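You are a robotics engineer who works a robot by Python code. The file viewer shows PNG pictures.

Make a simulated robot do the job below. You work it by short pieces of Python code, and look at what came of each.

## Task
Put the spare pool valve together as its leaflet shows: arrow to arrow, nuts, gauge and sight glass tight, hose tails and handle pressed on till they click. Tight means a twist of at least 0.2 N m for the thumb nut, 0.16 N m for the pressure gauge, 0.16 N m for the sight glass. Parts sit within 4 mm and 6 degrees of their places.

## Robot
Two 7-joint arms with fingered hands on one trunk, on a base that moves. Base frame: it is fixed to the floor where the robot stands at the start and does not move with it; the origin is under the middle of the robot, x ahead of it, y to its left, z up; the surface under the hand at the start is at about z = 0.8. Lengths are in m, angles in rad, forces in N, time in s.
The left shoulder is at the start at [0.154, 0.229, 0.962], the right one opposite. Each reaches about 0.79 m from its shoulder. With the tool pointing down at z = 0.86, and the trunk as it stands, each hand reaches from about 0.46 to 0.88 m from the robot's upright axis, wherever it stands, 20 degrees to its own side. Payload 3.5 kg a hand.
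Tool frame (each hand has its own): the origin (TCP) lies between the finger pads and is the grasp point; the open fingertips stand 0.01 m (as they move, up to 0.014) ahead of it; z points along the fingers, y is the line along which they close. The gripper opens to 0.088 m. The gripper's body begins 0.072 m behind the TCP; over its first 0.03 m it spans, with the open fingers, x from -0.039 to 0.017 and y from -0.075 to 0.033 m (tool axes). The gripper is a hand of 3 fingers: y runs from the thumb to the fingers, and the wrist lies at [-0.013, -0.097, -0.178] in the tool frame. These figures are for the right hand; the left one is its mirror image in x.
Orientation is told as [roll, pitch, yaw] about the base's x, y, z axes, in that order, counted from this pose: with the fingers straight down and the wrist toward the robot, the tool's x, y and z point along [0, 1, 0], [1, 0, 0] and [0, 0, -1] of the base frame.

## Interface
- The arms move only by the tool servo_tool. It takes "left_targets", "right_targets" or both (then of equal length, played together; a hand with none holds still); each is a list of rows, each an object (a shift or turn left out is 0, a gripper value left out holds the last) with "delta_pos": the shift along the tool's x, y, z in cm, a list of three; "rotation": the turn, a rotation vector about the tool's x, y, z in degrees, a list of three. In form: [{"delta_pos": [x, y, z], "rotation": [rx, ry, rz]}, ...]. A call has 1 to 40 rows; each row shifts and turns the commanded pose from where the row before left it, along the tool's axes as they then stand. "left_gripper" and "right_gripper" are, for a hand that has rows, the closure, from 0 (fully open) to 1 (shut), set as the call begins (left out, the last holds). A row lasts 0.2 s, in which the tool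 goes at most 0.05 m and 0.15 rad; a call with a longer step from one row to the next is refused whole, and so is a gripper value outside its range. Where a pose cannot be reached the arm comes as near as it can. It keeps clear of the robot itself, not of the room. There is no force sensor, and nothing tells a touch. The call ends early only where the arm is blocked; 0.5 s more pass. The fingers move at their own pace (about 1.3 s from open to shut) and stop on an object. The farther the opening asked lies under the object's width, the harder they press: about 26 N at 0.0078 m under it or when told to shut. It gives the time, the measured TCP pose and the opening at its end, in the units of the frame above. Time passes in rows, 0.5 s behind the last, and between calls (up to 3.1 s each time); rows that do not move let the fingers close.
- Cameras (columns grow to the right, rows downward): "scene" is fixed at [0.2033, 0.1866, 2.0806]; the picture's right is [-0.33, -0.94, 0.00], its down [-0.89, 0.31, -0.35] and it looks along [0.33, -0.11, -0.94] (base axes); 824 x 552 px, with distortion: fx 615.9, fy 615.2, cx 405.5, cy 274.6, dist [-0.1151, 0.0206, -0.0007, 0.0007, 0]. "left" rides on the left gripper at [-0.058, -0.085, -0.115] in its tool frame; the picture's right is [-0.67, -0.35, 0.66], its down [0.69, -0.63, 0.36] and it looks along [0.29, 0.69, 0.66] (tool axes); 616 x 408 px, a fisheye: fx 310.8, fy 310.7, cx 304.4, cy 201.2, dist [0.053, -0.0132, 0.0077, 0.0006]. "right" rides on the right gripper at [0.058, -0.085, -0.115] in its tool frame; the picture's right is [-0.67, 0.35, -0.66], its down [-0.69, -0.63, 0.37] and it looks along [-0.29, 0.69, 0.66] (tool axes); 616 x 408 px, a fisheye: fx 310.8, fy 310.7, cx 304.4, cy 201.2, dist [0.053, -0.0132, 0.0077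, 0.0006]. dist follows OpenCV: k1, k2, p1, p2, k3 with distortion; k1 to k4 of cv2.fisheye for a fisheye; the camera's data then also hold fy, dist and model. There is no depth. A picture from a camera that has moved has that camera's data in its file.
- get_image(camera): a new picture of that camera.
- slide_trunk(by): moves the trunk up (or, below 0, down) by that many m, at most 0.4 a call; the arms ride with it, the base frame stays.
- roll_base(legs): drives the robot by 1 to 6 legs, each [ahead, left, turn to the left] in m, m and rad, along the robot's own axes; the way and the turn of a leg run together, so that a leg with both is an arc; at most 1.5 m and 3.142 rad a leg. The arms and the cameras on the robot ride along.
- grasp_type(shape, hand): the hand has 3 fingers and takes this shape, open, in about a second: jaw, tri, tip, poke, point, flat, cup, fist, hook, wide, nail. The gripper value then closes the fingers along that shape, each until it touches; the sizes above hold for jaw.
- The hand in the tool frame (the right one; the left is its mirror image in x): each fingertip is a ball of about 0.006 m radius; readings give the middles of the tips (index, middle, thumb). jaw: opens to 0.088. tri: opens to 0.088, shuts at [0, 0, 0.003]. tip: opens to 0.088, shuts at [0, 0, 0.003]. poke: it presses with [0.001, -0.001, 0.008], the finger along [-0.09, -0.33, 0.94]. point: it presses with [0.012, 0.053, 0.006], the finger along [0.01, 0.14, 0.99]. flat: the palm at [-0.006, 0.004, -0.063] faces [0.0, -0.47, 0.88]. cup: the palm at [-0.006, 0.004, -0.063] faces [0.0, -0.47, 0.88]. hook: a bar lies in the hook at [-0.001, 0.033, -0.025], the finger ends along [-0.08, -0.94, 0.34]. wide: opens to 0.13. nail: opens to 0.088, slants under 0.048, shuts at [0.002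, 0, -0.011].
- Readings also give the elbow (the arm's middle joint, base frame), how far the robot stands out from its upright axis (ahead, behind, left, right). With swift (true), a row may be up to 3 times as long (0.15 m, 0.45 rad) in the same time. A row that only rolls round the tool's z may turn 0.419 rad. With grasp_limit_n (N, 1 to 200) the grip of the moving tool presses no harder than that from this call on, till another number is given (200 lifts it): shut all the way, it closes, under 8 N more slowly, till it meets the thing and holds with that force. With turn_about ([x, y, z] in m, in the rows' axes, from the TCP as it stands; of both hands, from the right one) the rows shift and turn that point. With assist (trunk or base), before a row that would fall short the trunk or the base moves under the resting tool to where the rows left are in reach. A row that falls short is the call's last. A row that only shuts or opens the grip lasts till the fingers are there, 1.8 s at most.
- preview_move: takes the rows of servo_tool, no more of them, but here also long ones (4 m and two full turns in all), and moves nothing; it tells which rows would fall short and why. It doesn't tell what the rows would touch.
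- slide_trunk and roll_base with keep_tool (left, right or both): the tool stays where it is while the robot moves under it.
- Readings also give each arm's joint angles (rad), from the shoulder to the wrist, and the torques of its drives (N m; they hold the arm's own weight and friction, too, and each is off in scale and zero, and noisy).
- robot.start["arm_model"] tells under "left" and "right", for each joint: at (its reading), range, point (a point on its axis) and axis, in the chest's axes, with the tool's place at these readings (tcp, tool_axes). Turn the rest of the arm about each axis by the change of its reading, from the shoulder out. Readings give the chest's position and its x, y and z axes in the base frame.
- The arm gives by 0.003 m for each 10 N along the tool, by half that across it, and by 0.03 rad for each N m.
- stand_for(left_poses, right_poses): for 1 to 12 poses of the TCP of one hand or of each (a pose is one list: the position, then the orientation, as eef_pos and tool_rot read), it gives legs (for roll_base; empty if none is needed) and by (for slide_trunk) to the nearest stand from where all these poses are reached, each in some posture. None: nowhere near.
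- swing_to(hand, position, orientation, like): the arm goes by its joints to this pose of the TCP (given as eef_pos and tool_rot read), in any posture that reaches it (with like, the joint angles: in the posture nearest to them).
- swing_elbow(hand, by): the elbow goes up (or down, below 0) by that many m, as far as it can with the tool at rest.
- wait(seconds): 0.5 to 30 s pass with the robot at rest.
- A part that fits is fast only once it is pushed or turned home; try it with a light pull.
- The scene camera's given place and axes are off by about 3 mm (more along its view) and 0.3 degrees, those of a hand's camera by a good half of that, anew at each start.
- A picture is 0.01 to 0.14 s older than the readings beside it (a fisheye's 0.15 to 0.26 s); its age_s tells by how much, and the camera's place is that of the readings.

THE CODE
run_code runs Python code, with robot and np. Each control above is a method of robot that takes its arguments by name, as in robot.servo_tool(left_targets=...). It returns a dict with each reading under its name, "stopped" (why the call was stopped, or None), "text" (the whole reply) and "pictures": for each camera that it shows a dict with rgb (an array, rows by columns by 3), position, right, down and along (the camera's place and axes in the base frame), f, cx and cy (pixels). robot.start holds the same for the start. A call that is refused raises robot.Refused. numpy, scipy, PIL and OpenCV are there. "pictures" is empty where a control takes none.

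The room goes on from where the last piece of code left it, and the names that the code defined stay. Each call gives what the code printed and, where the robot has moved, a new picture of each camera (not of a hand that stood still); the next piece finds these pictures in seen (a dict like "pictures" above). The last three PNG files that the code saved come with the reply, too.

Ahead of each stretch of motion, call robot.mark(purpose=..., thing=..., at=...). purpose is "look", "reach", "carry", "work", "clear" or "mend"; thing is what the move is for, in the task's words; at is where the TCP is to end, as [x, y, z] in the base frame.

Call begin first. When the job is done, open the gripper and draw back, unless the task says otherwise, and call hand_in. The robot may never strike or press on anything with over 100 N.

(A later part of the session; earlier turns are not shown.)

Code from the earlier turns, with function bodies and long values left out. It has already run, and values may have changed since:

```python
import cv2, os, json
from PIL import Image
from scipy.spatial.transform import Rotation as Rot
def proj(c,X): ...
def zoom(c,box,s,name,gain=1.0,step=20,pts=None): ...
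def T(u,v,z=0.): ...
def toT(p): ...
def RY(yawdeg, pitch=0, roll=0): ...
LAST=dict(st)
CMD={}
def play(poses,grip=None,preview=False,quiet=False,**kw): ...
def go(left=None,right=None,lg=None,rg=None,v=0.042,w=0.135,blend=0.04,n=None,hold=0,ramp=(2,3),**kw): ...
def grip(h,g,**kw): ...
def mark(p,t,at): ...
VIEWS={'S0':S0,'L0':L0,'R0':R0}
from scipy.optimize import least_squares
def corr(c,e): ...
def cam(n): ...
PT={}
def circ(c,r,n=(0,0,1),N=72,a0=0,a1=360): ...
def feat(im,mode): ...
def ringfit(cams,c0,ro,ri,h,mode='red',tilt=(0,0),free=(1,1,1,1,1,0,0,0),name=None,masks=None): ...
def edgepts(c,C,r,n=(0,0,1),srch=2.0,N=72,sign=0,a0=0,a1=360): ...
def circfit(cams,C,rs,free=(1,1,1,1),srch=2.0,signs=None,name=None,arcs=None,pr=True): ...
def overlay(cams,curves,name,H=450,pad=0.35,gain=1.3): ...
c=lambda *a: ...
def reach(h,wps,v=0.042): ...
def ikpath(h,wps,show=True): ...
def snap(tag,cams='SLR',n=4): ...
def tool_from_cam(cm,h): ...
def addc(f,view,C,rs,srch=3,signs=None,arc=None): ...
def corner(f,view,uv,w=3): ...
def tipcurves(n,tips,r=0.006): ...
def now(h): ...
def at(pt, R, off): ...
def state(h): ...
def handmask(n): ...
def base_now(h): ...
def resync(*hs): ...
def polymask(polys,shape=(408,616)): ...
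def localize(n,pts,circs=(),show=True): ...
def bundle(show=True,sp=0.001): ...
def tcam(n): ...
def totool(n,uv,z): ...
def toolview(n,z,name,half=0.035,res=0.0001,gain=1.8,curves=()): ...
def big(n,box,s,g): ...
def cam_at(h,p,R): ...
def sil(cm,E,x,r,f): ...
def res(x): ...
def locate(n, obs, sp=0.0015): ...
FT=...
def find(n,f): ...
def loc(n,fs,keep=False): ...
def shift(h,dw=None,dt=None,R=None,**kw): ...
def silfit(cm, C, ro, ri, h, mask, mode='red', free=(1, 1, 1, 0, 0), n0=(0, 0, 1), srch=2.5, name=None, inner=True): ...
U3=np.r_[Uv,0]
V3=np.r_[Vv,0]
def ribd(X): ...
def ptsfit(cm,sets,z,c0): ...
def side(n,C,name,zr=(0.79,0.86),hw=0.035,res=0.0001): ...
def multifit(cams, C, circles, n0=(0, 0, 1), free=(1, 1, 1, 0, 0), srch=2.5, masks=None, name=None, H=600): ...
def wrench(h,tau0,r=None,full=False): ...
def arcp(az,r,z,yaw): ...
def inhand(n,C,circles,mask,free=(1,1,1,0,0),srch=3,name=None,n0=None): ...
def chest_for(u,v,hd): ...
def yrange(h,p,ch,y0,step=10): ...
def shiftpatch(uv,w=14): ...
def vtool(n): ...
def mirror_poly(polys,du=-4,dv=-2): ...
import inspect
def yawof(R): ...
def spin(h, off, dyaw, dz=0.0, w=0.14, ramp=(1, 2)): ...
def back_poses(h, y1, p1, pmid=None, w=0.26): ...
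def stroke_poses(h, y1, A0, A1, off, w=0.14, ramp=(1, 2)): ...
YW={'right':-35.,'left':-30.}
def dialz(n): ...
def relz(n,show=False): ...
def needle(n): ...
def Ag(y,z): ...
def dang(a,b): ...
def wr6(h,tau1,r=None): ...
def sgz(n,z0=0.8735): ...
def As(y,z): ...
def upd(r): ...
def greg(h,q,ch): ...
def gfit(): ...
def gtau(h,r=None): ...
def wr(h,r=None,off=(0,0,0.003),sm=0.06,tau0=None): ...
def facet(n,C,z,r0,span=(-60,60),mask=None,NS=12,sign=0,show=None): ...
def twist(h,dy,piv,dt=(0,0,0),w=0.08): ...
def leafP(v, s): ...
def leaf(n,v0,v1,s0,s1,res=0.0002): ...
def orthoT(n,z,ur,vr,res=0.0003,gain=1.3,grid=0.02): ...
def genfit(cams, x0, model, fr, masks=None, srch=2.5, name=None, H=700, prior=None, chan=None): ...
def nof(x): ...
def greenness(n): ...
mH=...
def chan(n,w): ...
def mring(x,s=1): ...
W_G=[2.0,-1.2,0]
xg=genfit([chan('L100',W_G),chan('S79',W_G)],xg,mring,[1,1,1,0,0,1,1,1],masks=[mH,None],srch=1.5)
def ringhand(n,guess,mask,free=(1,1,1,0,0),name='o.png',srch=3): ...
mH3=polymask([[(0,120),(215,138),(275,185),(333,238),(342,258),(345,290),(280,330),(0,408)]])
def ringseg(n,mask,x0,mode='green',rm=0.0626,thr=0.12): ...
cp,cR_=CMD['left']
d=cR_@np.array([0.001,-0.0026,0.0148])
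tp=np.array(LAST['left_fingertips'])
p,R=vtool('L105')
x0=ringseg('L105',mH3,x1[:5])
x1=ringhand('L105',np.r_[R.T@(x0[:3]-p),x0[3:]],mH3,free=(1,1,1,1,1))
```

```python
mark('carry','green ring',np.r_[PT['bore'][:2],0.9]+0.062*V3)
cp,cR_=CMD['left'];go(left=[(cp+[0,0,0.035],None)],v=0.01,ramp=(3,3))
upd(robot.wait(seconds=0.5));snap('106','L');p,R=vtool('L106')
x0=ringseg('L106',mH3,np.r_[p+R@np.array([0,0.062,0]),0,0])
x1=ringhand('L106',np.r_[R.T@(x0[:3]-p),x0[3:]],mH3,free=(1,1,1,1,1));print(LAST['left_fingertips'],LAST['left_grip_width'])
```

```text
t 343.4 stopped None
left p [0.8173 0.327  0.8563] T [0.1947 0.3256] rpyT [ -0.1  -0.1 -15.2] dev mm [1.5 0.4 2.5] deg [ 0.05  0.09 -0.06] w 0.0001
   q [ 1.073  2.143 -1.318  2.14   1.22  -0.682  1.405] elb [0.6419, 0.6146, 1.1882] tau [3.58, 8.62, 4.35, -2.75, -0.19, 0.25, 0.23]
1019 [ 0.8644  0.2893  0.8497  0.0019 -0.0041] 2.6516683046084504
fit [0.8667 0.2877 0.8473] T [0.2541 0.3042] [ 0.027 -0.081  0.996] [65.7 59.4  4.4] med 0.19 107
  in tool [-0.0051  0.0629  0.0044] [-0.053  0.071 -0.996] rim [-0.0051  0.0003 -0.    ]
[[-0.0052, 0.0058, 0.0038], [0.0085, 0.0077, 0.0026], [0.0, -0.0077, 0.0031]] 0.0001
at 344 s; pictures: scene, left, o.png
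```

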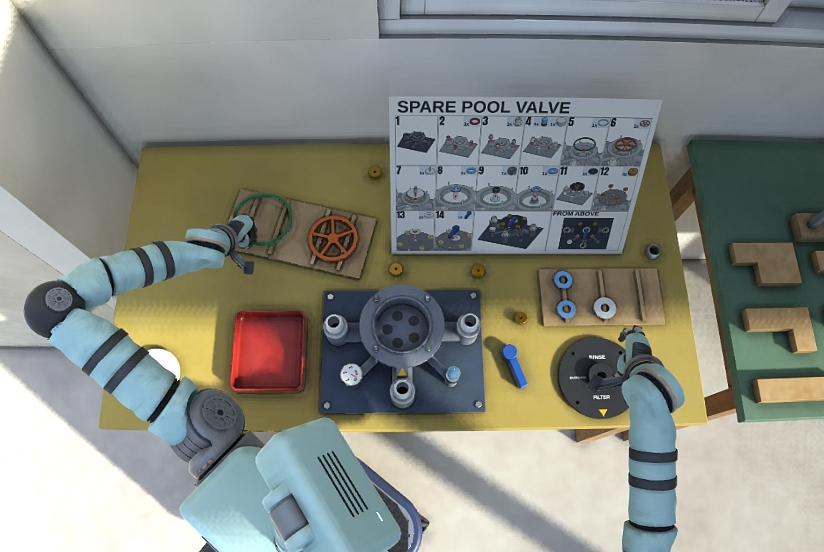

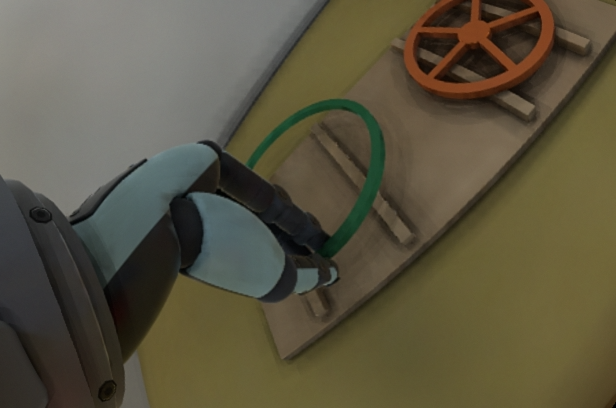

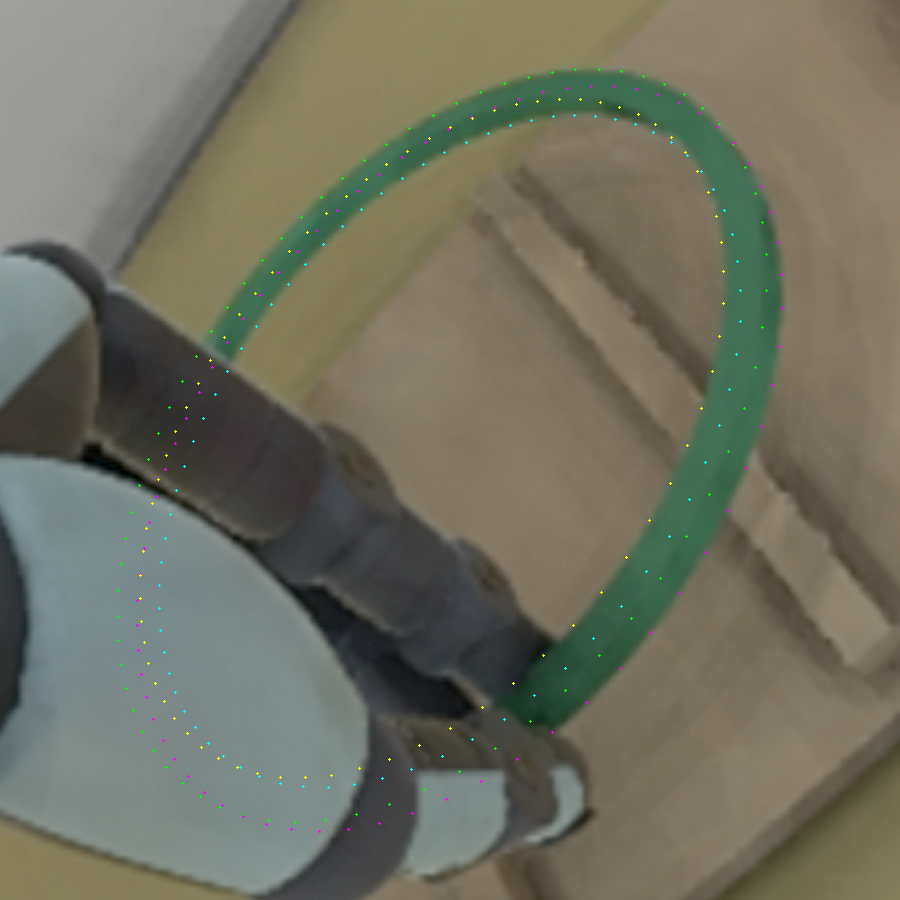

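```python
oG=R.T@(x1[:3]-p);nG=R.T@nof(x1)
def alignR(R0,n_tool,n_world):
    a=R0@n_tool;ax=np.cross(a,n_world);return Rot.from_rotvec(ax/max(1e-9,np.linalg.norm(ax))*np.arcsin(min(1,np.linalg.norm(ax)))).as_matrix()@R0
yv=-92;Rv0=RY(yv);nW=np.array([0,0,1.])+np.tan(np.radians(4.5))*Rv0[:,1];nW/=np.linalg.norm(nW)
Rv=alignR(Rv0,nG,nW)
resync('left');cp,cR_=CMD['left']
pv=at(np.r_[PT['bore'][:2],0.928],Rv,oG)
wL=[(cp+[0,0,0.06]-0.01*V3,RY(-20)),(T(0.12,0.17,0.965),RY(-60)),(pv+[0,0,0.035],Rv),(pv,Rv)]
reach('left',wL);ikpath('left',wL)
```

```text
every row is in reach
[0.194 0.315 0.915] e 0.0000 [ 1.12  2.2  -1.19  2.11  1.57 -0.76  1.09] elb [-0.08  0.55  1.2 ]
[0.12  0.17  0.965] e 0.0001 [ 1.3   1.96 -0.98  2.17  1.97 -0.97  0.56] elb [-0.03  0.52  1.17]
[0.002 0.06  0.968] e 0.0001 [ 1.44  1.55 -0.92  2.22  2.09 -1.16  0.48] elb [0.05 0.44 1.12]
[0.002 0.06  0.933] e 0.0001 [ 1.36  1.54 -0.95  2.24  1.97 -1.08  0.47] elb [0.05 0.44 1.11]
at 344 s; pictures: scene
```

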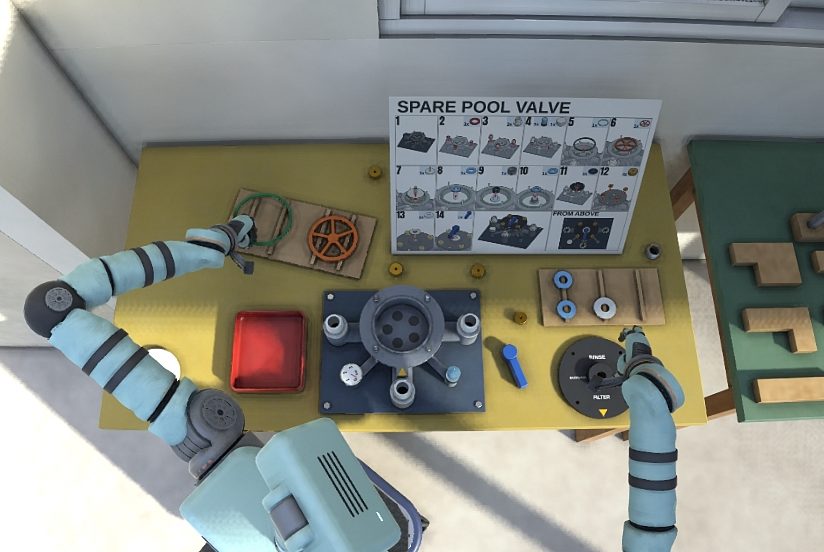

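```python
go(left=wL,v=0.03,w=0.11,ramp=(2,4));YW['left']=yv
upd(robot.wait(seconds=0.5));snap('107','SL');p,R=vtool('L107')
nn_=R@nG;x0=ringseg('L107',mH3,np.r_[p+R@oG,nn_[:2]/nn_[2]*0.05])
x1=ringhand('L107',np.r_[R.T@(x0[:3]-p),x0[3:]],mH3,free=(1,1,1,1,1));print(LAST['left_fingertips'],LAST['left_grip_width'])
```

```text
t 348.1 stopped None
left p [0.5493 0.1378 0.9317] T [0.0015 0.0605] rpyT [ -3.1   0.6 -91.7] dev mm [-0.5  0.6 -0.9] deg [0.16 0.04 0.12] w 0.0001
   q [ 1.368  1.559 -0.944  2.267  1.977 -1.079  0.475] elb [0.7145, 0.4868, 1.1134] tau [8.19, 6.1, 4.82, -1.99, 0.02, 0.44, 0.25]
1114 [ 0.5231  0.0834  0.9251 -0.0004 -0.0057] 2.887089559077691
fit [0.5219 0.0804 0.9223] T [-0.006  -0.0027] [-0.016 -0.099  0.995] [65.7 59.4  4.4] med 0.24 106
  in tool [-0.0062  0.0626  0.0053] [-0.034  0.09  -0.995] rim [-0.0062  0.     -0.0004]
[[-0.0052, 0.0058, 0.0038], [0.0085, 0.0077, 0.0026], [0.0, -0.0077, 0.0031]] 0.0002
at 349 s; pictures: scene, left, o.png
```

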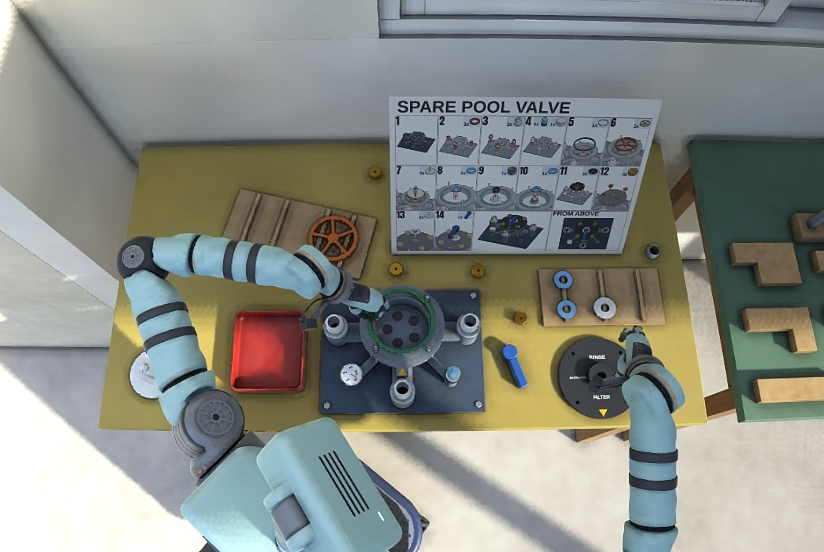

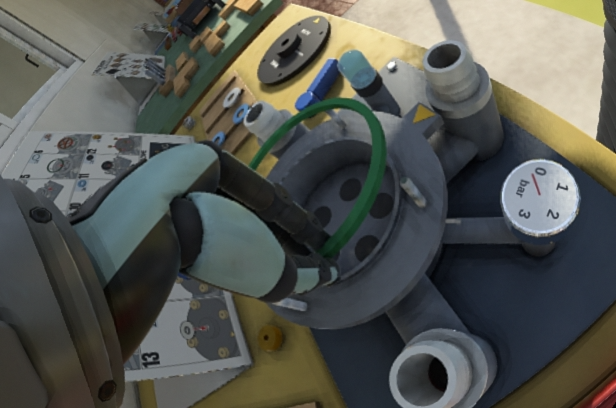

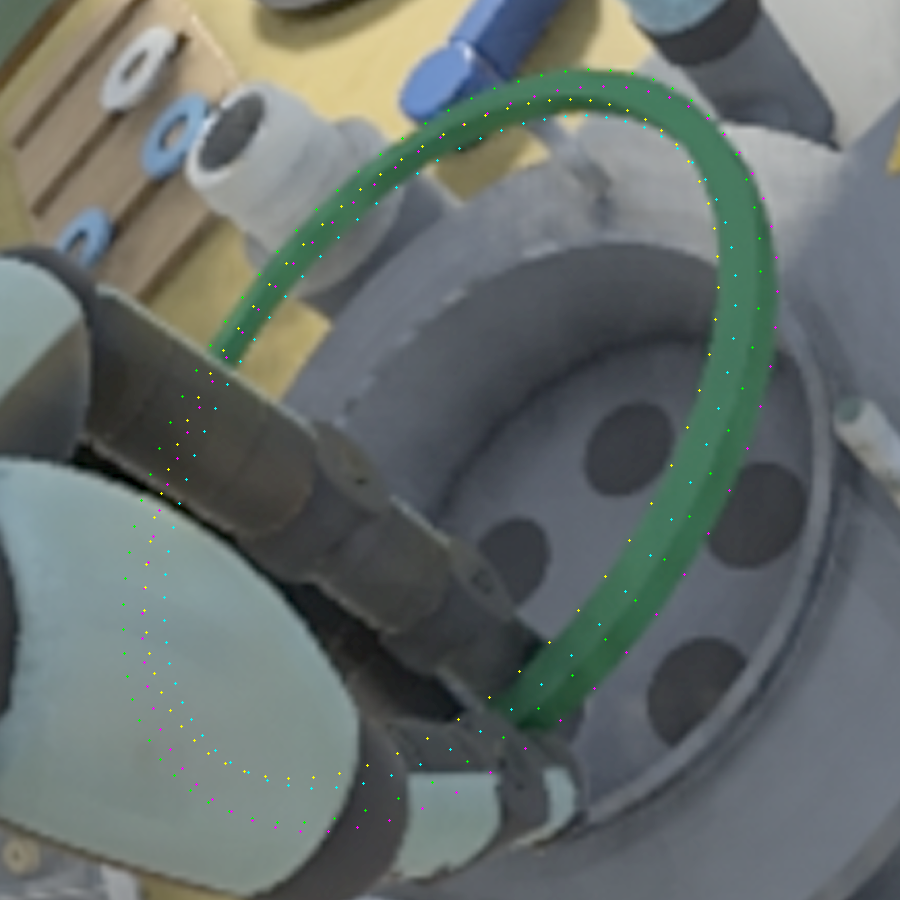

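```python
FT['gdial']=('circ',[0.0195],[-1])
def ringrel(n,xin,fs=('tailF','tailL','tailR','arrow','h1','bore')):
    p,R=loc(n,list(fs));nn_=R@xin[1]
    x=genfit([chan(n,W_G)],np.r_[p+R@xin[0],nn_[:2]/nn_[2]*0.05,0.0657,0.0594,0.0044],mring,[1,1,1,1,1,0,0,0],masks=[mH3],srch=3)
    overlay([cam(n)],[circ(x[:3]+dz*nof(x),r,nof(x),72) for dz,r,*_ in mring(x)[2]]+[circ(PT['bore'],0.0559,N=72),circ(PT['bore'],0.0589,N=72)],'o.png',900,0.08,1.6)
    d=toT(x[:3])-toT(PT['bore']);nn=nof(x);print('ring-bore u,v mm',(d[:2]*1e3).round(1),'z',x[2].round(4),'tilt u,v',np.degrees(np.arcsin([nn@U3,nn@V3])).round(1),'in tool',R.T@(x[:3]-p),(R.T@nn).round(3))
    return x,(R.T@(x[:3]-p),R.T@nn)
x1,hin=ringrel('L107',(R.T@(x1[:3]-p),R.T@nof(x1)))
```

```text
L107 corr [-0.3 -1.3 -1.4] [0.04 0.12 0.05] {'tailF': 0.3, 'tailL': 0.3, 'tailR': 0.3, 'arrow': 0.3, 'h1': 0.9, 'bore': 1.1}
  tool [0.5486 0.1373 0.9292] [0.001  0.0598]
fit [0.5205 0.0807 0.9235] T [-0.0075 -0.0029] [-0.017 -0.099  0.995] [65.7 59.4  4.4] med 0.23 104
ring-bore u,v mm [-2.5 -0.2] z 0.9235 tilt u,v [ 0.9 -5.7] in tool [-0.0063  0.0629  0.0055] [-0.035  0.089 -0.995]
at 349 s; pictures: o.png
```

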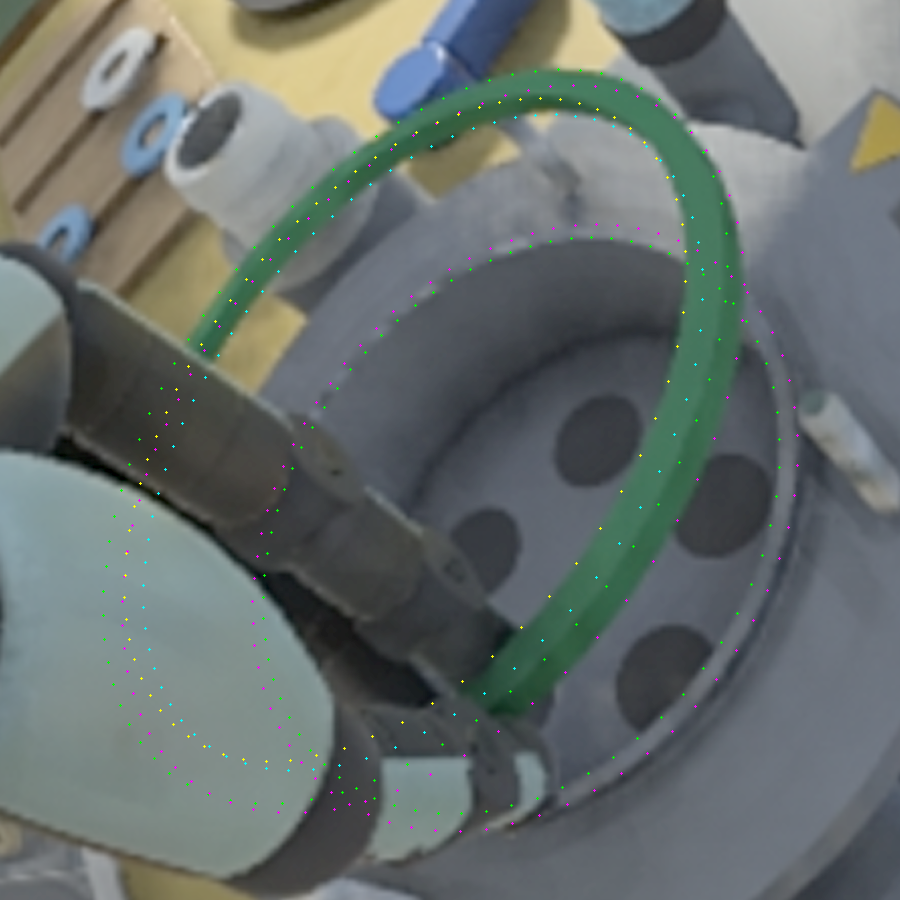

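```python
cp,cR_=CMD['left'];d=0.0025*U3-0.0013*V3
go(left=[(cp+d+[0,0,-0.008],None),(cp+d+[0,0,-0.025],None)],v=0.008,blend=0.004,ramp=(1,3))
upd(robot.wait(seconds=0.5));snap('108','L');x1,hin=ringrel('L108',hin)
```

```text
t 350.1 stopped None
left p [0.5498 0.1354 0.9072] T [0.0027 0.0584] rpyT [ -3.2   0.6 -91.8] dev mm [-2.   0.3 -0.4] deg [0.18 0.09 0.01] w 0.0002
   q [ 1.314  1.531 -0.967  2.264  1.888 -1.035  0.471] elb [0.7147, 0.4833, 1.1009] tau [8.52, 5.45, 4.94, -1.52, -0.02, 0.44, 0.29]
L108 corr [-0.5 -2.5 -1.1] [ 0.09  0.06 -0.  ] {'tailF': 0.6, 'tailL': 0.3, 'tailR': 0.5, 'arrow': 0.2, 'h1': 0.7, 'bore': 4.6}
  tool [0.5496 0.1342 0.9046] [0.0029 0.0572]
fit [0.5213 0.0776 0.8988] T [-0.0058 -0.0056] [-0.008 -0.096  0.995] [65.7 59.4  4.4] med 0.26 102
ring-bore u,v mm [-0.7 -2.9] z 0.8988 tilt u,v [ 1.3 -5.4] in tool [-0.0064  0.063   0.0056] [-0.028  0.084 -0.996]
at 351 s; pictures: scene, left, o.png
```

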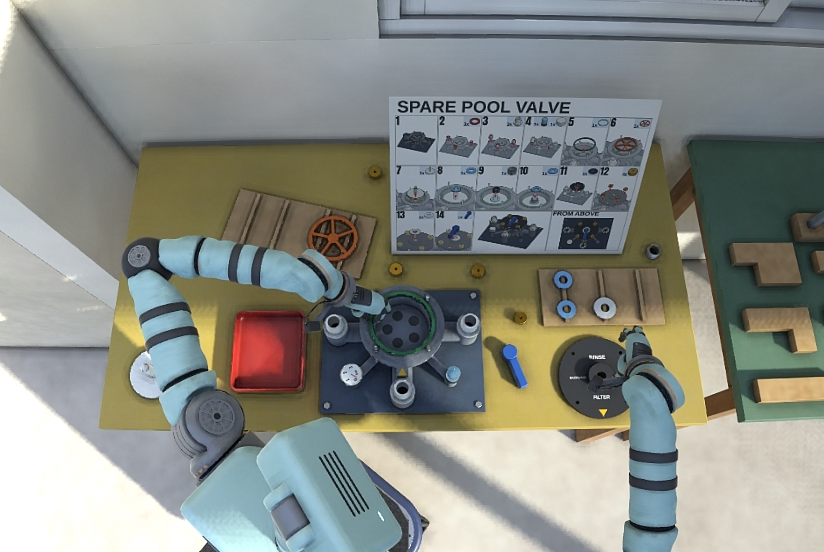

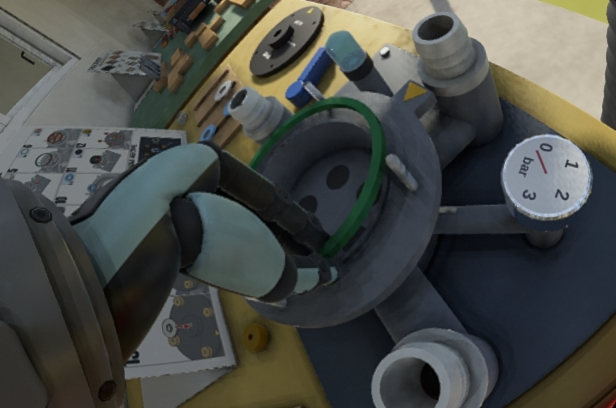

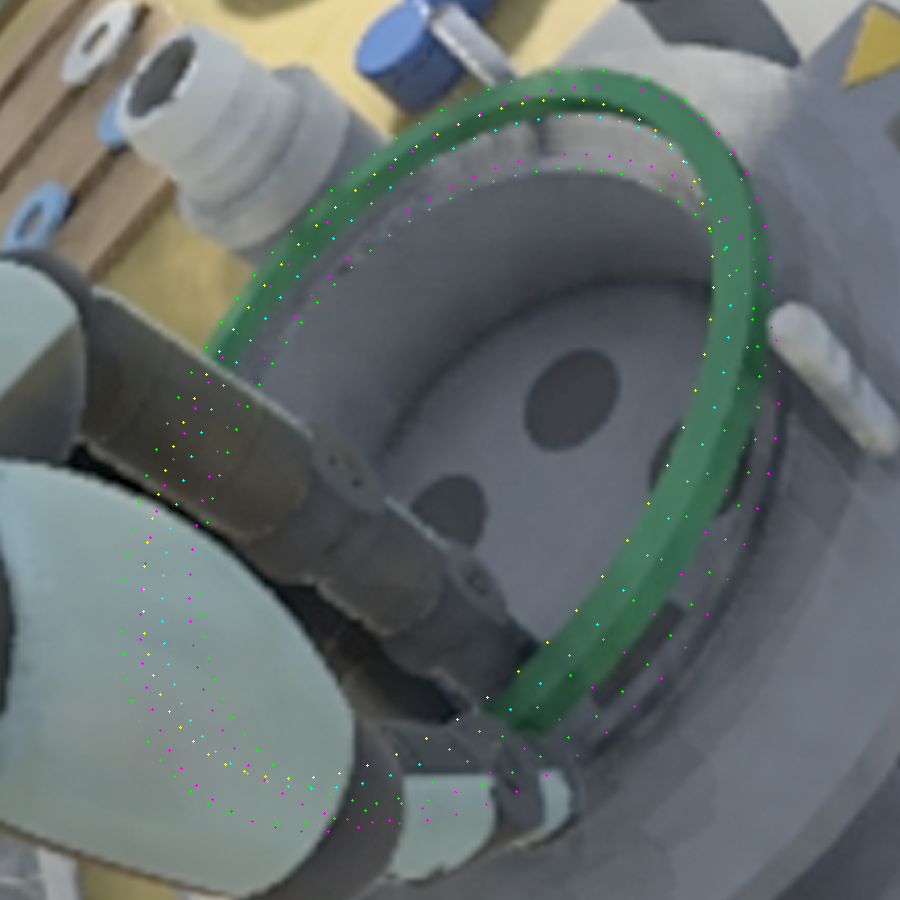

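```python
cp,cR_=CMD['left'];d=0.0007*U3
go(left=[(cp+d+[0,0,-0.0062]+0.0008*V3,None),(cp+d+[0,0,-0.0065]+0.003*V3,None)],v=0.003,blend=0.001,ramp=(1,2))
upd(robot.wait(seconds=0.5));snap('109','SL');x1,hin=ringrel('L109',hin,fs=('tailF','tailL','tailR','arrow','h1'));wr('left')
```

```text
t 351.7 stopped None
left p [0.5524 0.1378 0.9009] T [0.0044 0.0615] rpyT [ -3.1   0.6 -91.6] dev mm [-1.   0.1 -0.2] deg [0.21 0.02 0.18] w 0.0002
   q [ 1.295  1.538 -0.969  2.269  1.876 -1.018  0.459] elb [0.7143, 0.488, 1.0979] tau [8.02, 6.33, 4.96, -1.69, 0.04, 0.42, 0.22]
L109 corr [-0.4 -1.7 -1.5] [0.04 0.05 0.02] {'tailF': 0.4, 'tailL': 0.2, 'tailR': 0.4, 'arrow': 0.3, 'h1': 1.0}
  tool [0.5514 0.1368 0.8997] [0.0037 0.0602]
fit [0.5239 0.0818 0.8961] T [-0.0046 -0.0007] [-0.01  -0.103  0.995] [65.7 59.4  4.4] med 0.28 93
ring-bore u,v mm [0.4 2. ] z 0.8961 tilt u,v [ 1.3 -5.8] in tool [-0.0064  0.0612  0.0033] [-0.026  0.09  -0.996]
  F [-0.2  0.1  0.2] Ftool [-0.2  0.  -0.2] M [ 0.   -0.   -0.05] sdMz 0.06 chi2 [0.3]
at 352 s; pictures: scene, left, o.png
```

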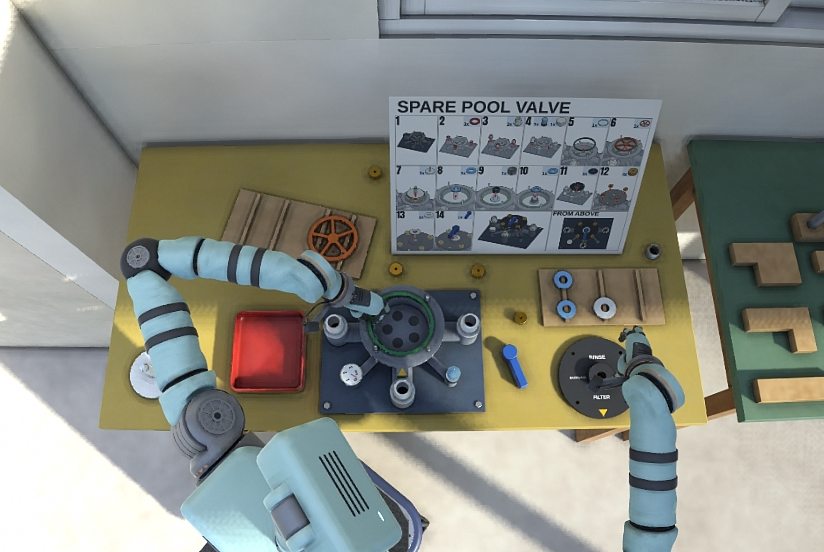

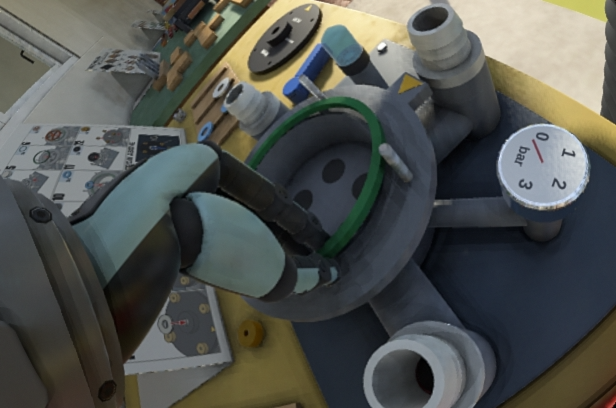

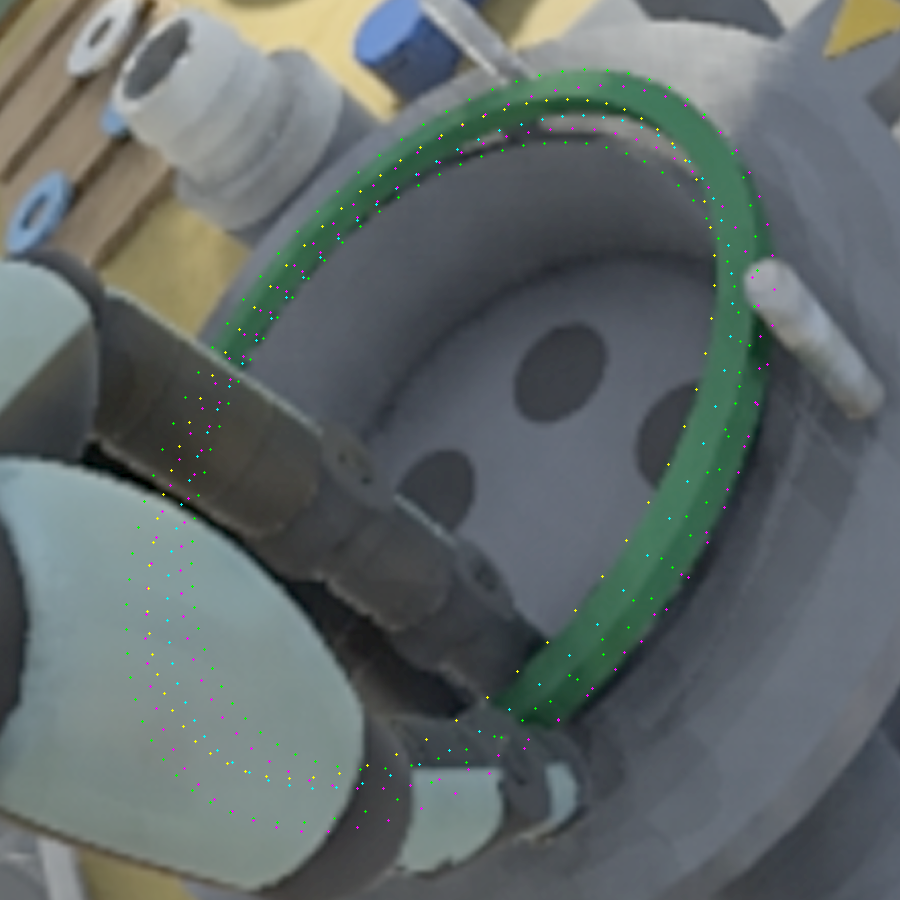

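```python
hin0=(np.array([-0.0064,0.063,0.0056]),np.array([-0.028,0.084,-0.996]))
p,R=vtool('L109');C_=p+R@hin0[0];nn_=R@hin0[1];print((toT(C_)-toT(PT['bore']))*1e3,C_)
overlay([cam('L109')],[circ(C_+dz*nn_,r,nn_,72) for dz,r,*_ in mring(x1)[2]],'o.png',900,0.08,1.6)
A_=feat(VIEWS['L108']['rgb'],'green');B_=feat(VIEWS['L109']['rgb'],'green')
Image.fromarray(np.clip(np.dstack([A_,B_,B_])[80:280,230:410]*700,0,255).astype(np.uint8)).resize((810,900),Image.BICUBIC).save('z.png')
Image.fromarray(orthoT('S109',0.890,(-0.10,0.09),(-0.10,0.09),0.00022,grid=0)).save('z2.png')
```

```text
[0.2126 0.1567 6.3241] [0.5231 0.0802 0.8938]
at 352 s; pictures: o.png, z.png, z2.png
```

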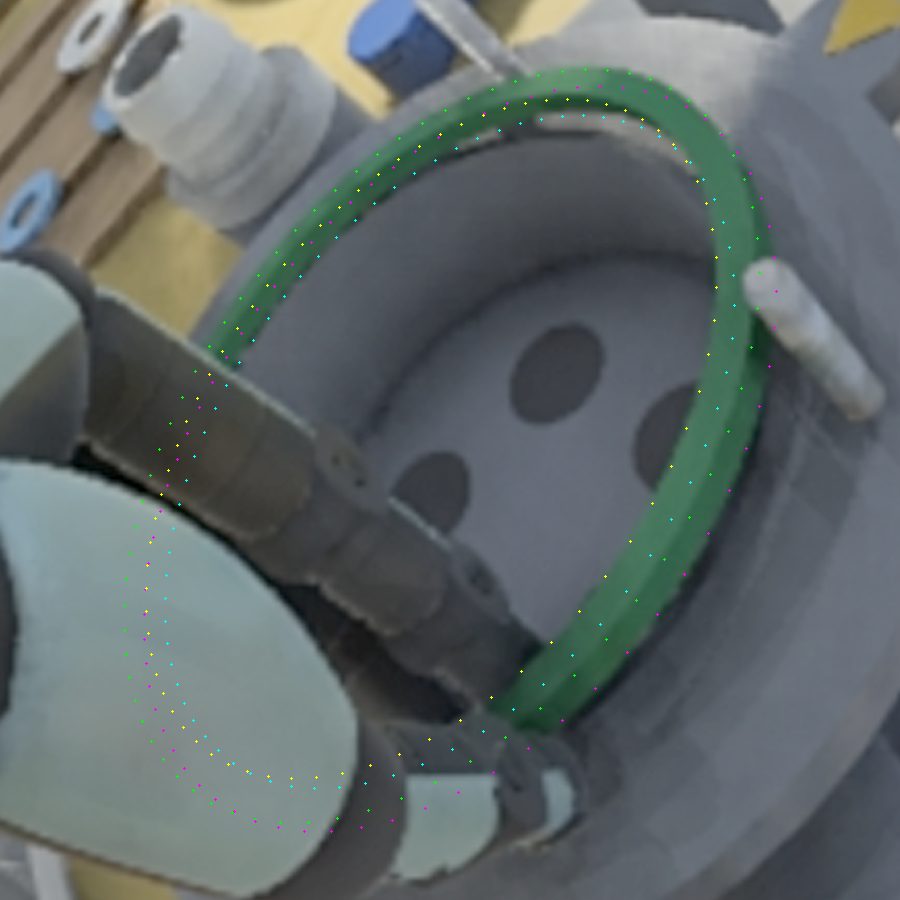

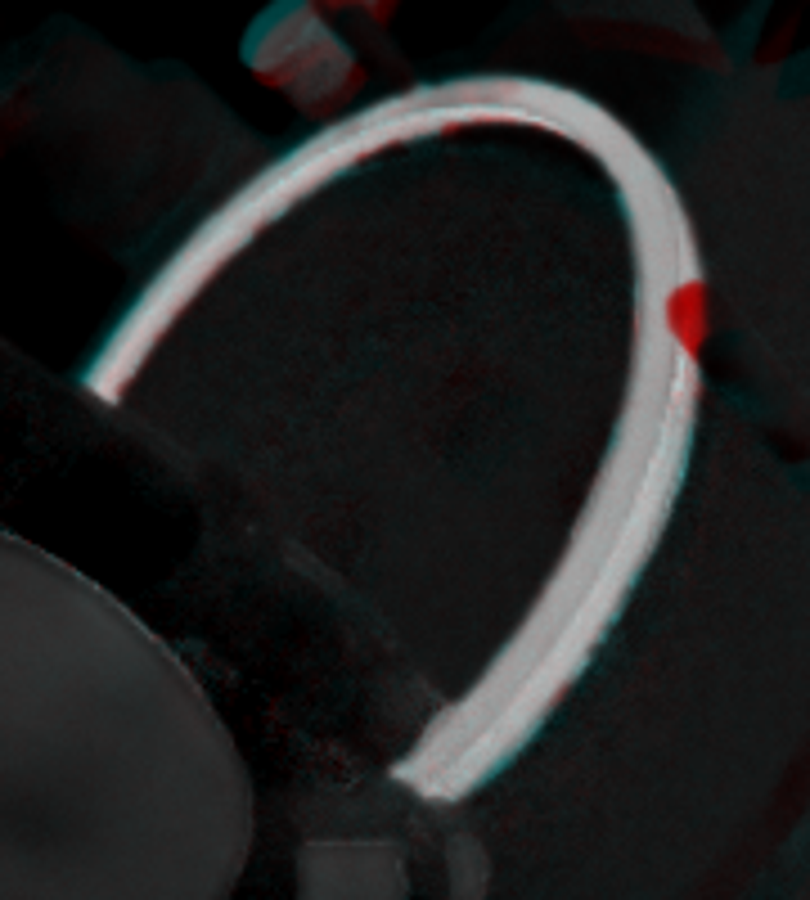

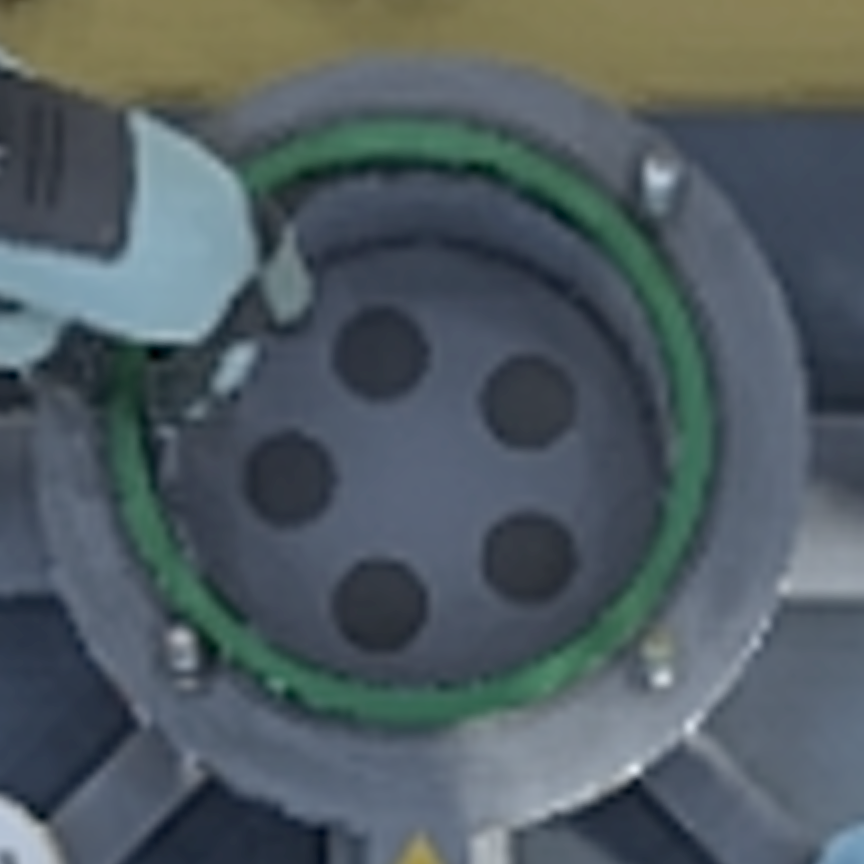

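```python
cp,cR_=CMD['left']
go(left=[(cp+[0,0,-0.0028]+0.0003*V3,None)],v=0.002,ramp=(0,1));wr('left')
upd(robot.wait(seconds=0.5));snap('110','L');p,R=loc('L110',['tailF','tailL','tailR','arrow','h1']);C_=p+R@hin0[0];print((toT(C_)-toT(PT['bore']))*1e3,C_)
B_=feat(VIEWS['L110']['rgb'],'green')
Image.fromarray(np.clip(np.dstack([A_,B_,B_])[80:280,230:410]*700,0,255).astype(np.uint8)).resize((810,900),Image.BICUBIC).save('z.png')
zoom(cam('L110'),(230,70,430,300),4.5,'z2.png',1.6)
```

```text
t 352.9 stopped None
left p [0.553  0.1382 0.8974] T [0.0049 0.062 ] rpyT [ -3.1   0.6 -91.6] dev mm [-0.5  0.2 -0.9] deg [0.21 0.02 0.18] w 0.0002
   q [ 1.285  1.538 -0.97   2.267  1.868 -1.009  0.452] elb [0.7165, 0.4858, 1.0998] tau [8.14, 6.6, 4.92, -1.52, -0.03, 0.53, 0.2]
  F [-0.   0.3  0.9] Ftool [-0.2 -0.3 -0.9] M [-0.01 -0.   -0.05] sdMz 0.06 chi2 [2.2]
L110 corr [-0.3  0.1 -1.7] [0.03 0.1  0.06] {'tailF': 0.4, 'tailL': 0.2, 'tailR': 0.3, 'arrow': 0.3, 'h1': 1.1}
  tool [0.5524 0.1374 0.8963] [0.0046 0.0611]
[1.0163 0.9958 3.0235] [0.5242 0.0807 0.8905]
at 353 s; pictures: scene, left, z.png, z2.png
```

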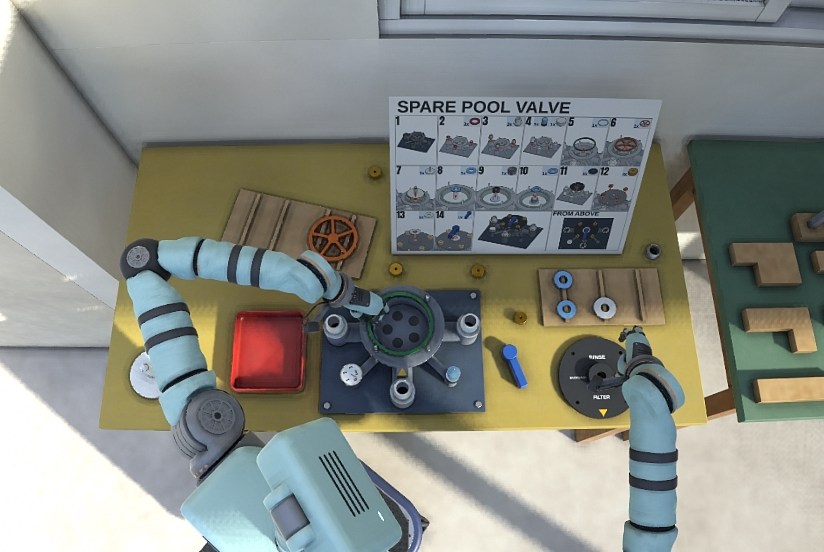

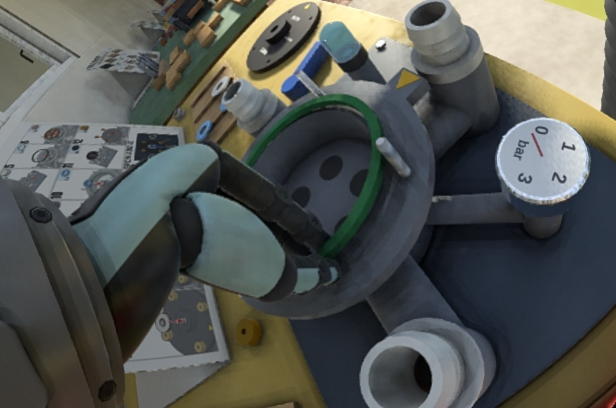

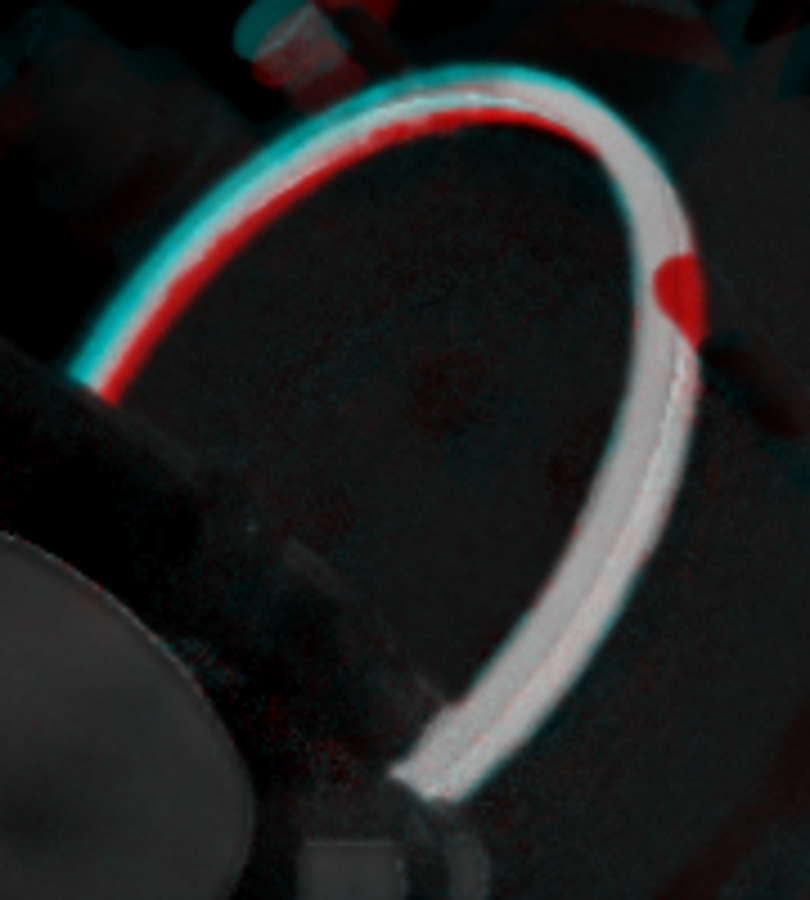

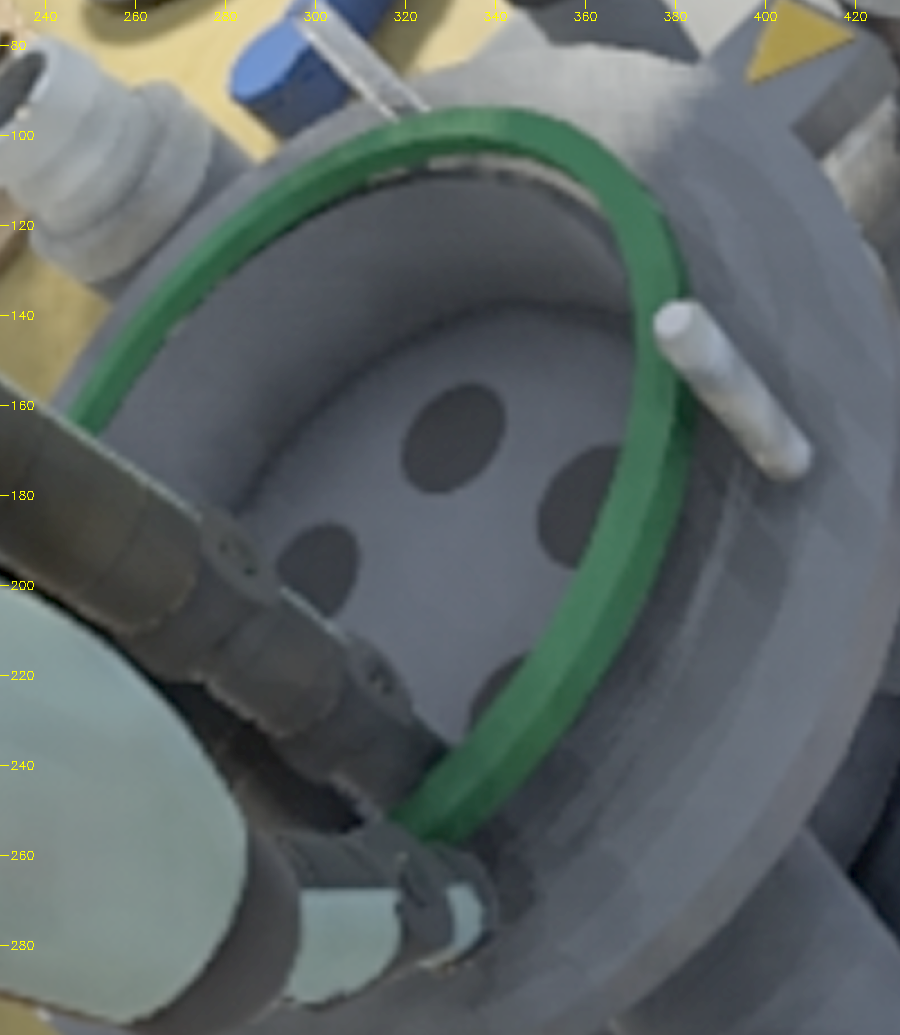

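```python
snap('110','S',8)
mSc=polymask([[(300,270),(392,290),(392,315),(378,328),(300,328)]],shape=(552,824))
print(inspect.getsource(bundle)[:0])
p,R=loc('L110',['tailF','tailL','tailR','arrow','h1'])
print('scene residuals',{f:(find('S110',f)-proj(cam('S110'),PT[f])).round(2).tolist() for f in['tailF','tailR','h0','h1','h2','h3','h4']})
nn_=R@np.array([-0.028,0.065,-0.997]);x2=np.r_[p+R@np.array([-0.0064,0.0612,0.002]),nn_[:2]/nn_[2]*0.05,0.0652,0.0594,0.0044]
x2=genfit([chan('L110',W_G),chan('S110',W_G)],x2,mring,[1,1,1,1,1,1,1,0],masks=[mH3,mSc],srch=2.5)
overlay([cam('L110'),cam('S110')],[circ(x2[:3]+dz*nof(x2),r,nof(x2),72) for dz,r,*_ in mring(x2)[2]],'o.png',750,0.08,1.6)
print((toT(x2[:3])-toT(PT['bore']))*1e3,np.degrees(np.arcsin([nof(x2)@U3,nof(x2)@V3])))
```

```text
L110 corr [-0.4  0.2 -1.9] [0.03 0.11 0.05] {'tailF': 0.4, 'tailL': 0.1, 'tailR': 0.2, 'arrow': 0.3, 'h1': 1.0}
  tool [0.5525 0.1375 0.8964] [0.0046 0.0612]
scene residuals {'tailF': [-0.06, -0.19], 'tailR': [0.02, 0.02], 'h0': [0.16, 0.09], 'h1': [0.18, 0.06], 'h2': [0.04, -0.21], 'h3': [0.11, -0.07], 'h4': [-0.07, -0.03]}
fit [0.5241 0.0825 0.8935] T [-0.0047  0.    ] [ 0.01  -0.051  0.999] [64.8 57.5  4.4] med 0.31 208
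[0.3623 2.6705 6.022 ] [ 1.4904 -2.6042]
at 353 s; pictures: o.png
```

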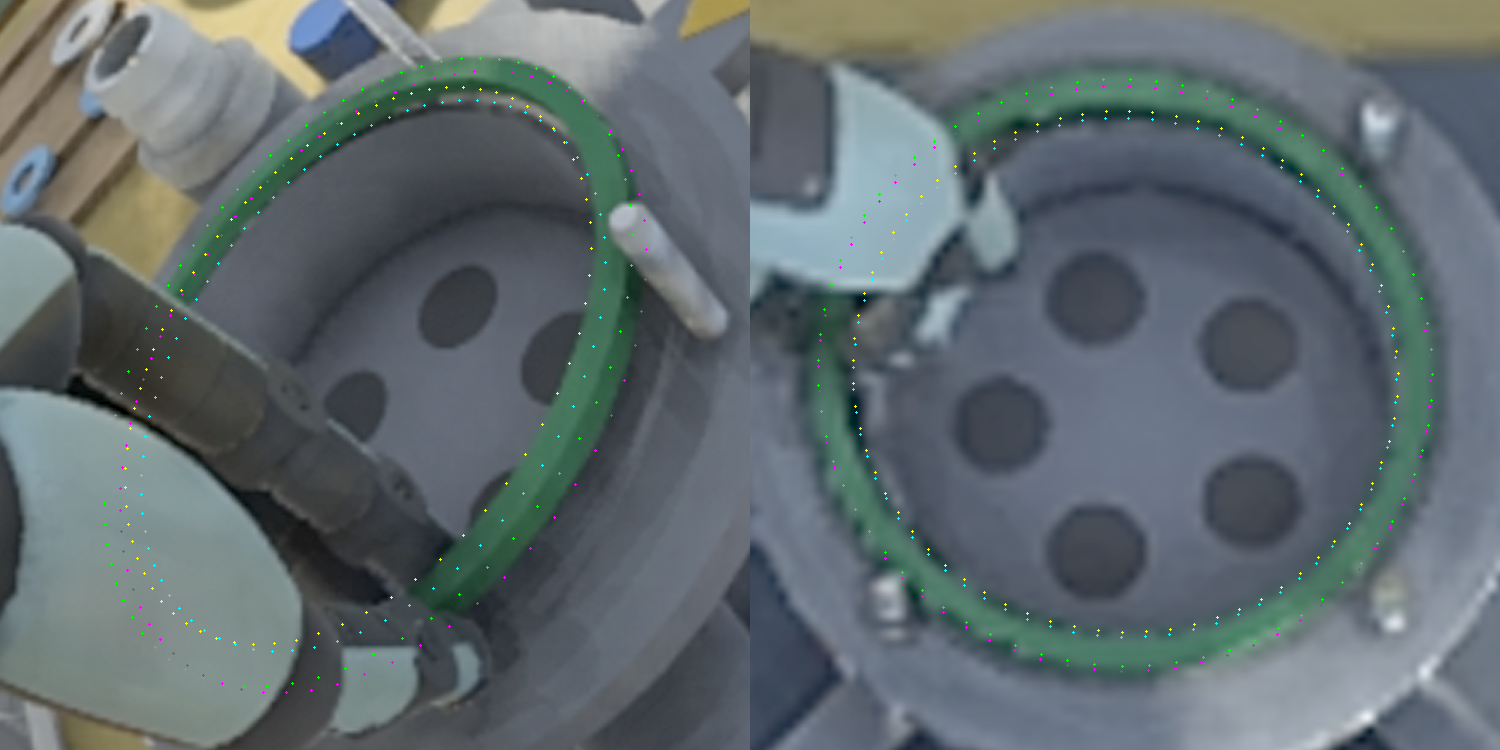

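```python
def cline(n,C,nn,rm,mask=None,mode='green'):
    cm=cam(n);im=cm['rgb'].astype('f');F=(im[...,1]-0.5*(im[...,0]+im[...,2])).astype('f') if mode=='green' else (im[...,0]-im[...,2]).astype('f');C=np.array(C,float)
    for it in range(3):
        rs=np.linspace(rm-0.007,rm+0.007,57);Q=np.array([circ(C,r,nn,120) for r in rs]);uv=proj(cm,Q.reshape(-1,3)).reshape(57,120,2).astype('f')
        f=cv2.remap(F,uv[...,0],uv[...,1],cv2.INTER_CUBIC);pk=f.max(0);w=np.clip(f-0.4*pk,0,None);r_=(w*rs[:,None]).sum(0)/(w.sum(0)+1e-9)
        ok=pk>0.6*np.median(pk)
        if mask is not None:ei=np.round(uv[28]).astype(int);ok&=mask[ei[:,1],ei[:,0]]>0
        D=(circ(C,1.,nn,120)-C)[ok];s=least_squares(lambda x:(D[:,:2]@x[:2]+x[2]-r_[ok])*1e3,[0,0,rm],x_scale=1e-3,loss='soft_l1',f_scale=0.3);C[:2]+=s.x[:2]
    print(n,'centre-bore u,v',((toT(C)-toT(PT['bore']))[:2]*1e3).round(1),'rm',round(s.x[2]*1e3,1),ok.sum(),np.median(np.abs(s.fun)).round(2));return C
cline('S110',x2[:3]+[0,0,0.001],nof(x2),0.0625,mSc)
cline('S79',xg[:3]+[0,0,0.001],np.array([0,0,1.]),0.0625)
circfit([cam('S54')],PT['bore'],[0.0559],free=(1,1,0,1),signs=[1]);circfit([cam('S99')],np.r_[PT['bore'][:2],0.8833],[0.0862],free=(1,1,0,1));
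```

```text
S110 centre-bore u,v [0.7 3.1] rm 62.4 91 0.15
S79 centre-bore u,v [261.9 311.9] rm 62.5 120 0.1
c [0.5229 0.0802 0.8875] T [-0.005  -0.0026] r [55.7] med 0.1 69
c [0.5222 0.0811 0.8833] T [-0.006  -0.0019] r [86.8] med 0.24 54
at 353 s; pictures: none, as the robot has not moved
```

```python
cp,cR_=CMD['left']
go(left=[(cp-0.0007*U3-0.0035*V3+[0,0,0.0003],None)],v=0.002,ramp=(0,1));wr('left')
upd(robot.wait(seconds=0.5));snap('111','L');snap('111','S',8);p,R=loc('L111',['tailF','tailL','tailR','arrow','h1'])
cline('S111',x2[:3]-0.003*V3,nof(x2),0.0625,mSc)
C_=feat(VIEWS['L111']['rgb'],'green')
Image.fromarray(np.clip(np.dstack([B_,C_,C_])[80:280,230:410]*700,0,255).astype(np.uint8)).resize((810,900),Image.BICUBIC).save('z.png')
zoom(cam('L111'),(230,70,430,300),4.5,'z2.png',1.6)
```

```text
t 354.8 stopped None
left p [0.551  0.1332 0.898 ] T [0.0046 0.0567] rpyT [ -3.1   0.6 -91.6] dev mm [-0.7 -1.7 -0.6] deg [0.21 0.02 0.18] w 0.0002
   q [ 1.292  1.522 -0.974  2.262  1.857 -1.018  0.466] elb [0.7172, 0.4824, 1.1007] tau [8.28, 6.79, 4.78, -1.6, -0.09, 0.54, 0.21]
  F [0.2 0.1 0.7] Ftool [ 0.1 -0.2 -0.7] M [-0.02  0.   -0.03] sdMz 0.06 chi2 [4.]
L111 corr [ 0.4 -1.1 -0.3] [ 0.02  0.08 -0.01] {'tailF': 0.4, 'tailL': 0.2, 'tailR': 0.3, 'arrow': 0.3, 'h1': 0.9}
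  tool [0.5506 0.134  0.896 ] [0.004  0.0573]
S111 centre-bore u,v [ 1.7 -1.5] rm 62.5 92 0.28
at 355 s; pictures: scene, left, z.png, z2.png
```

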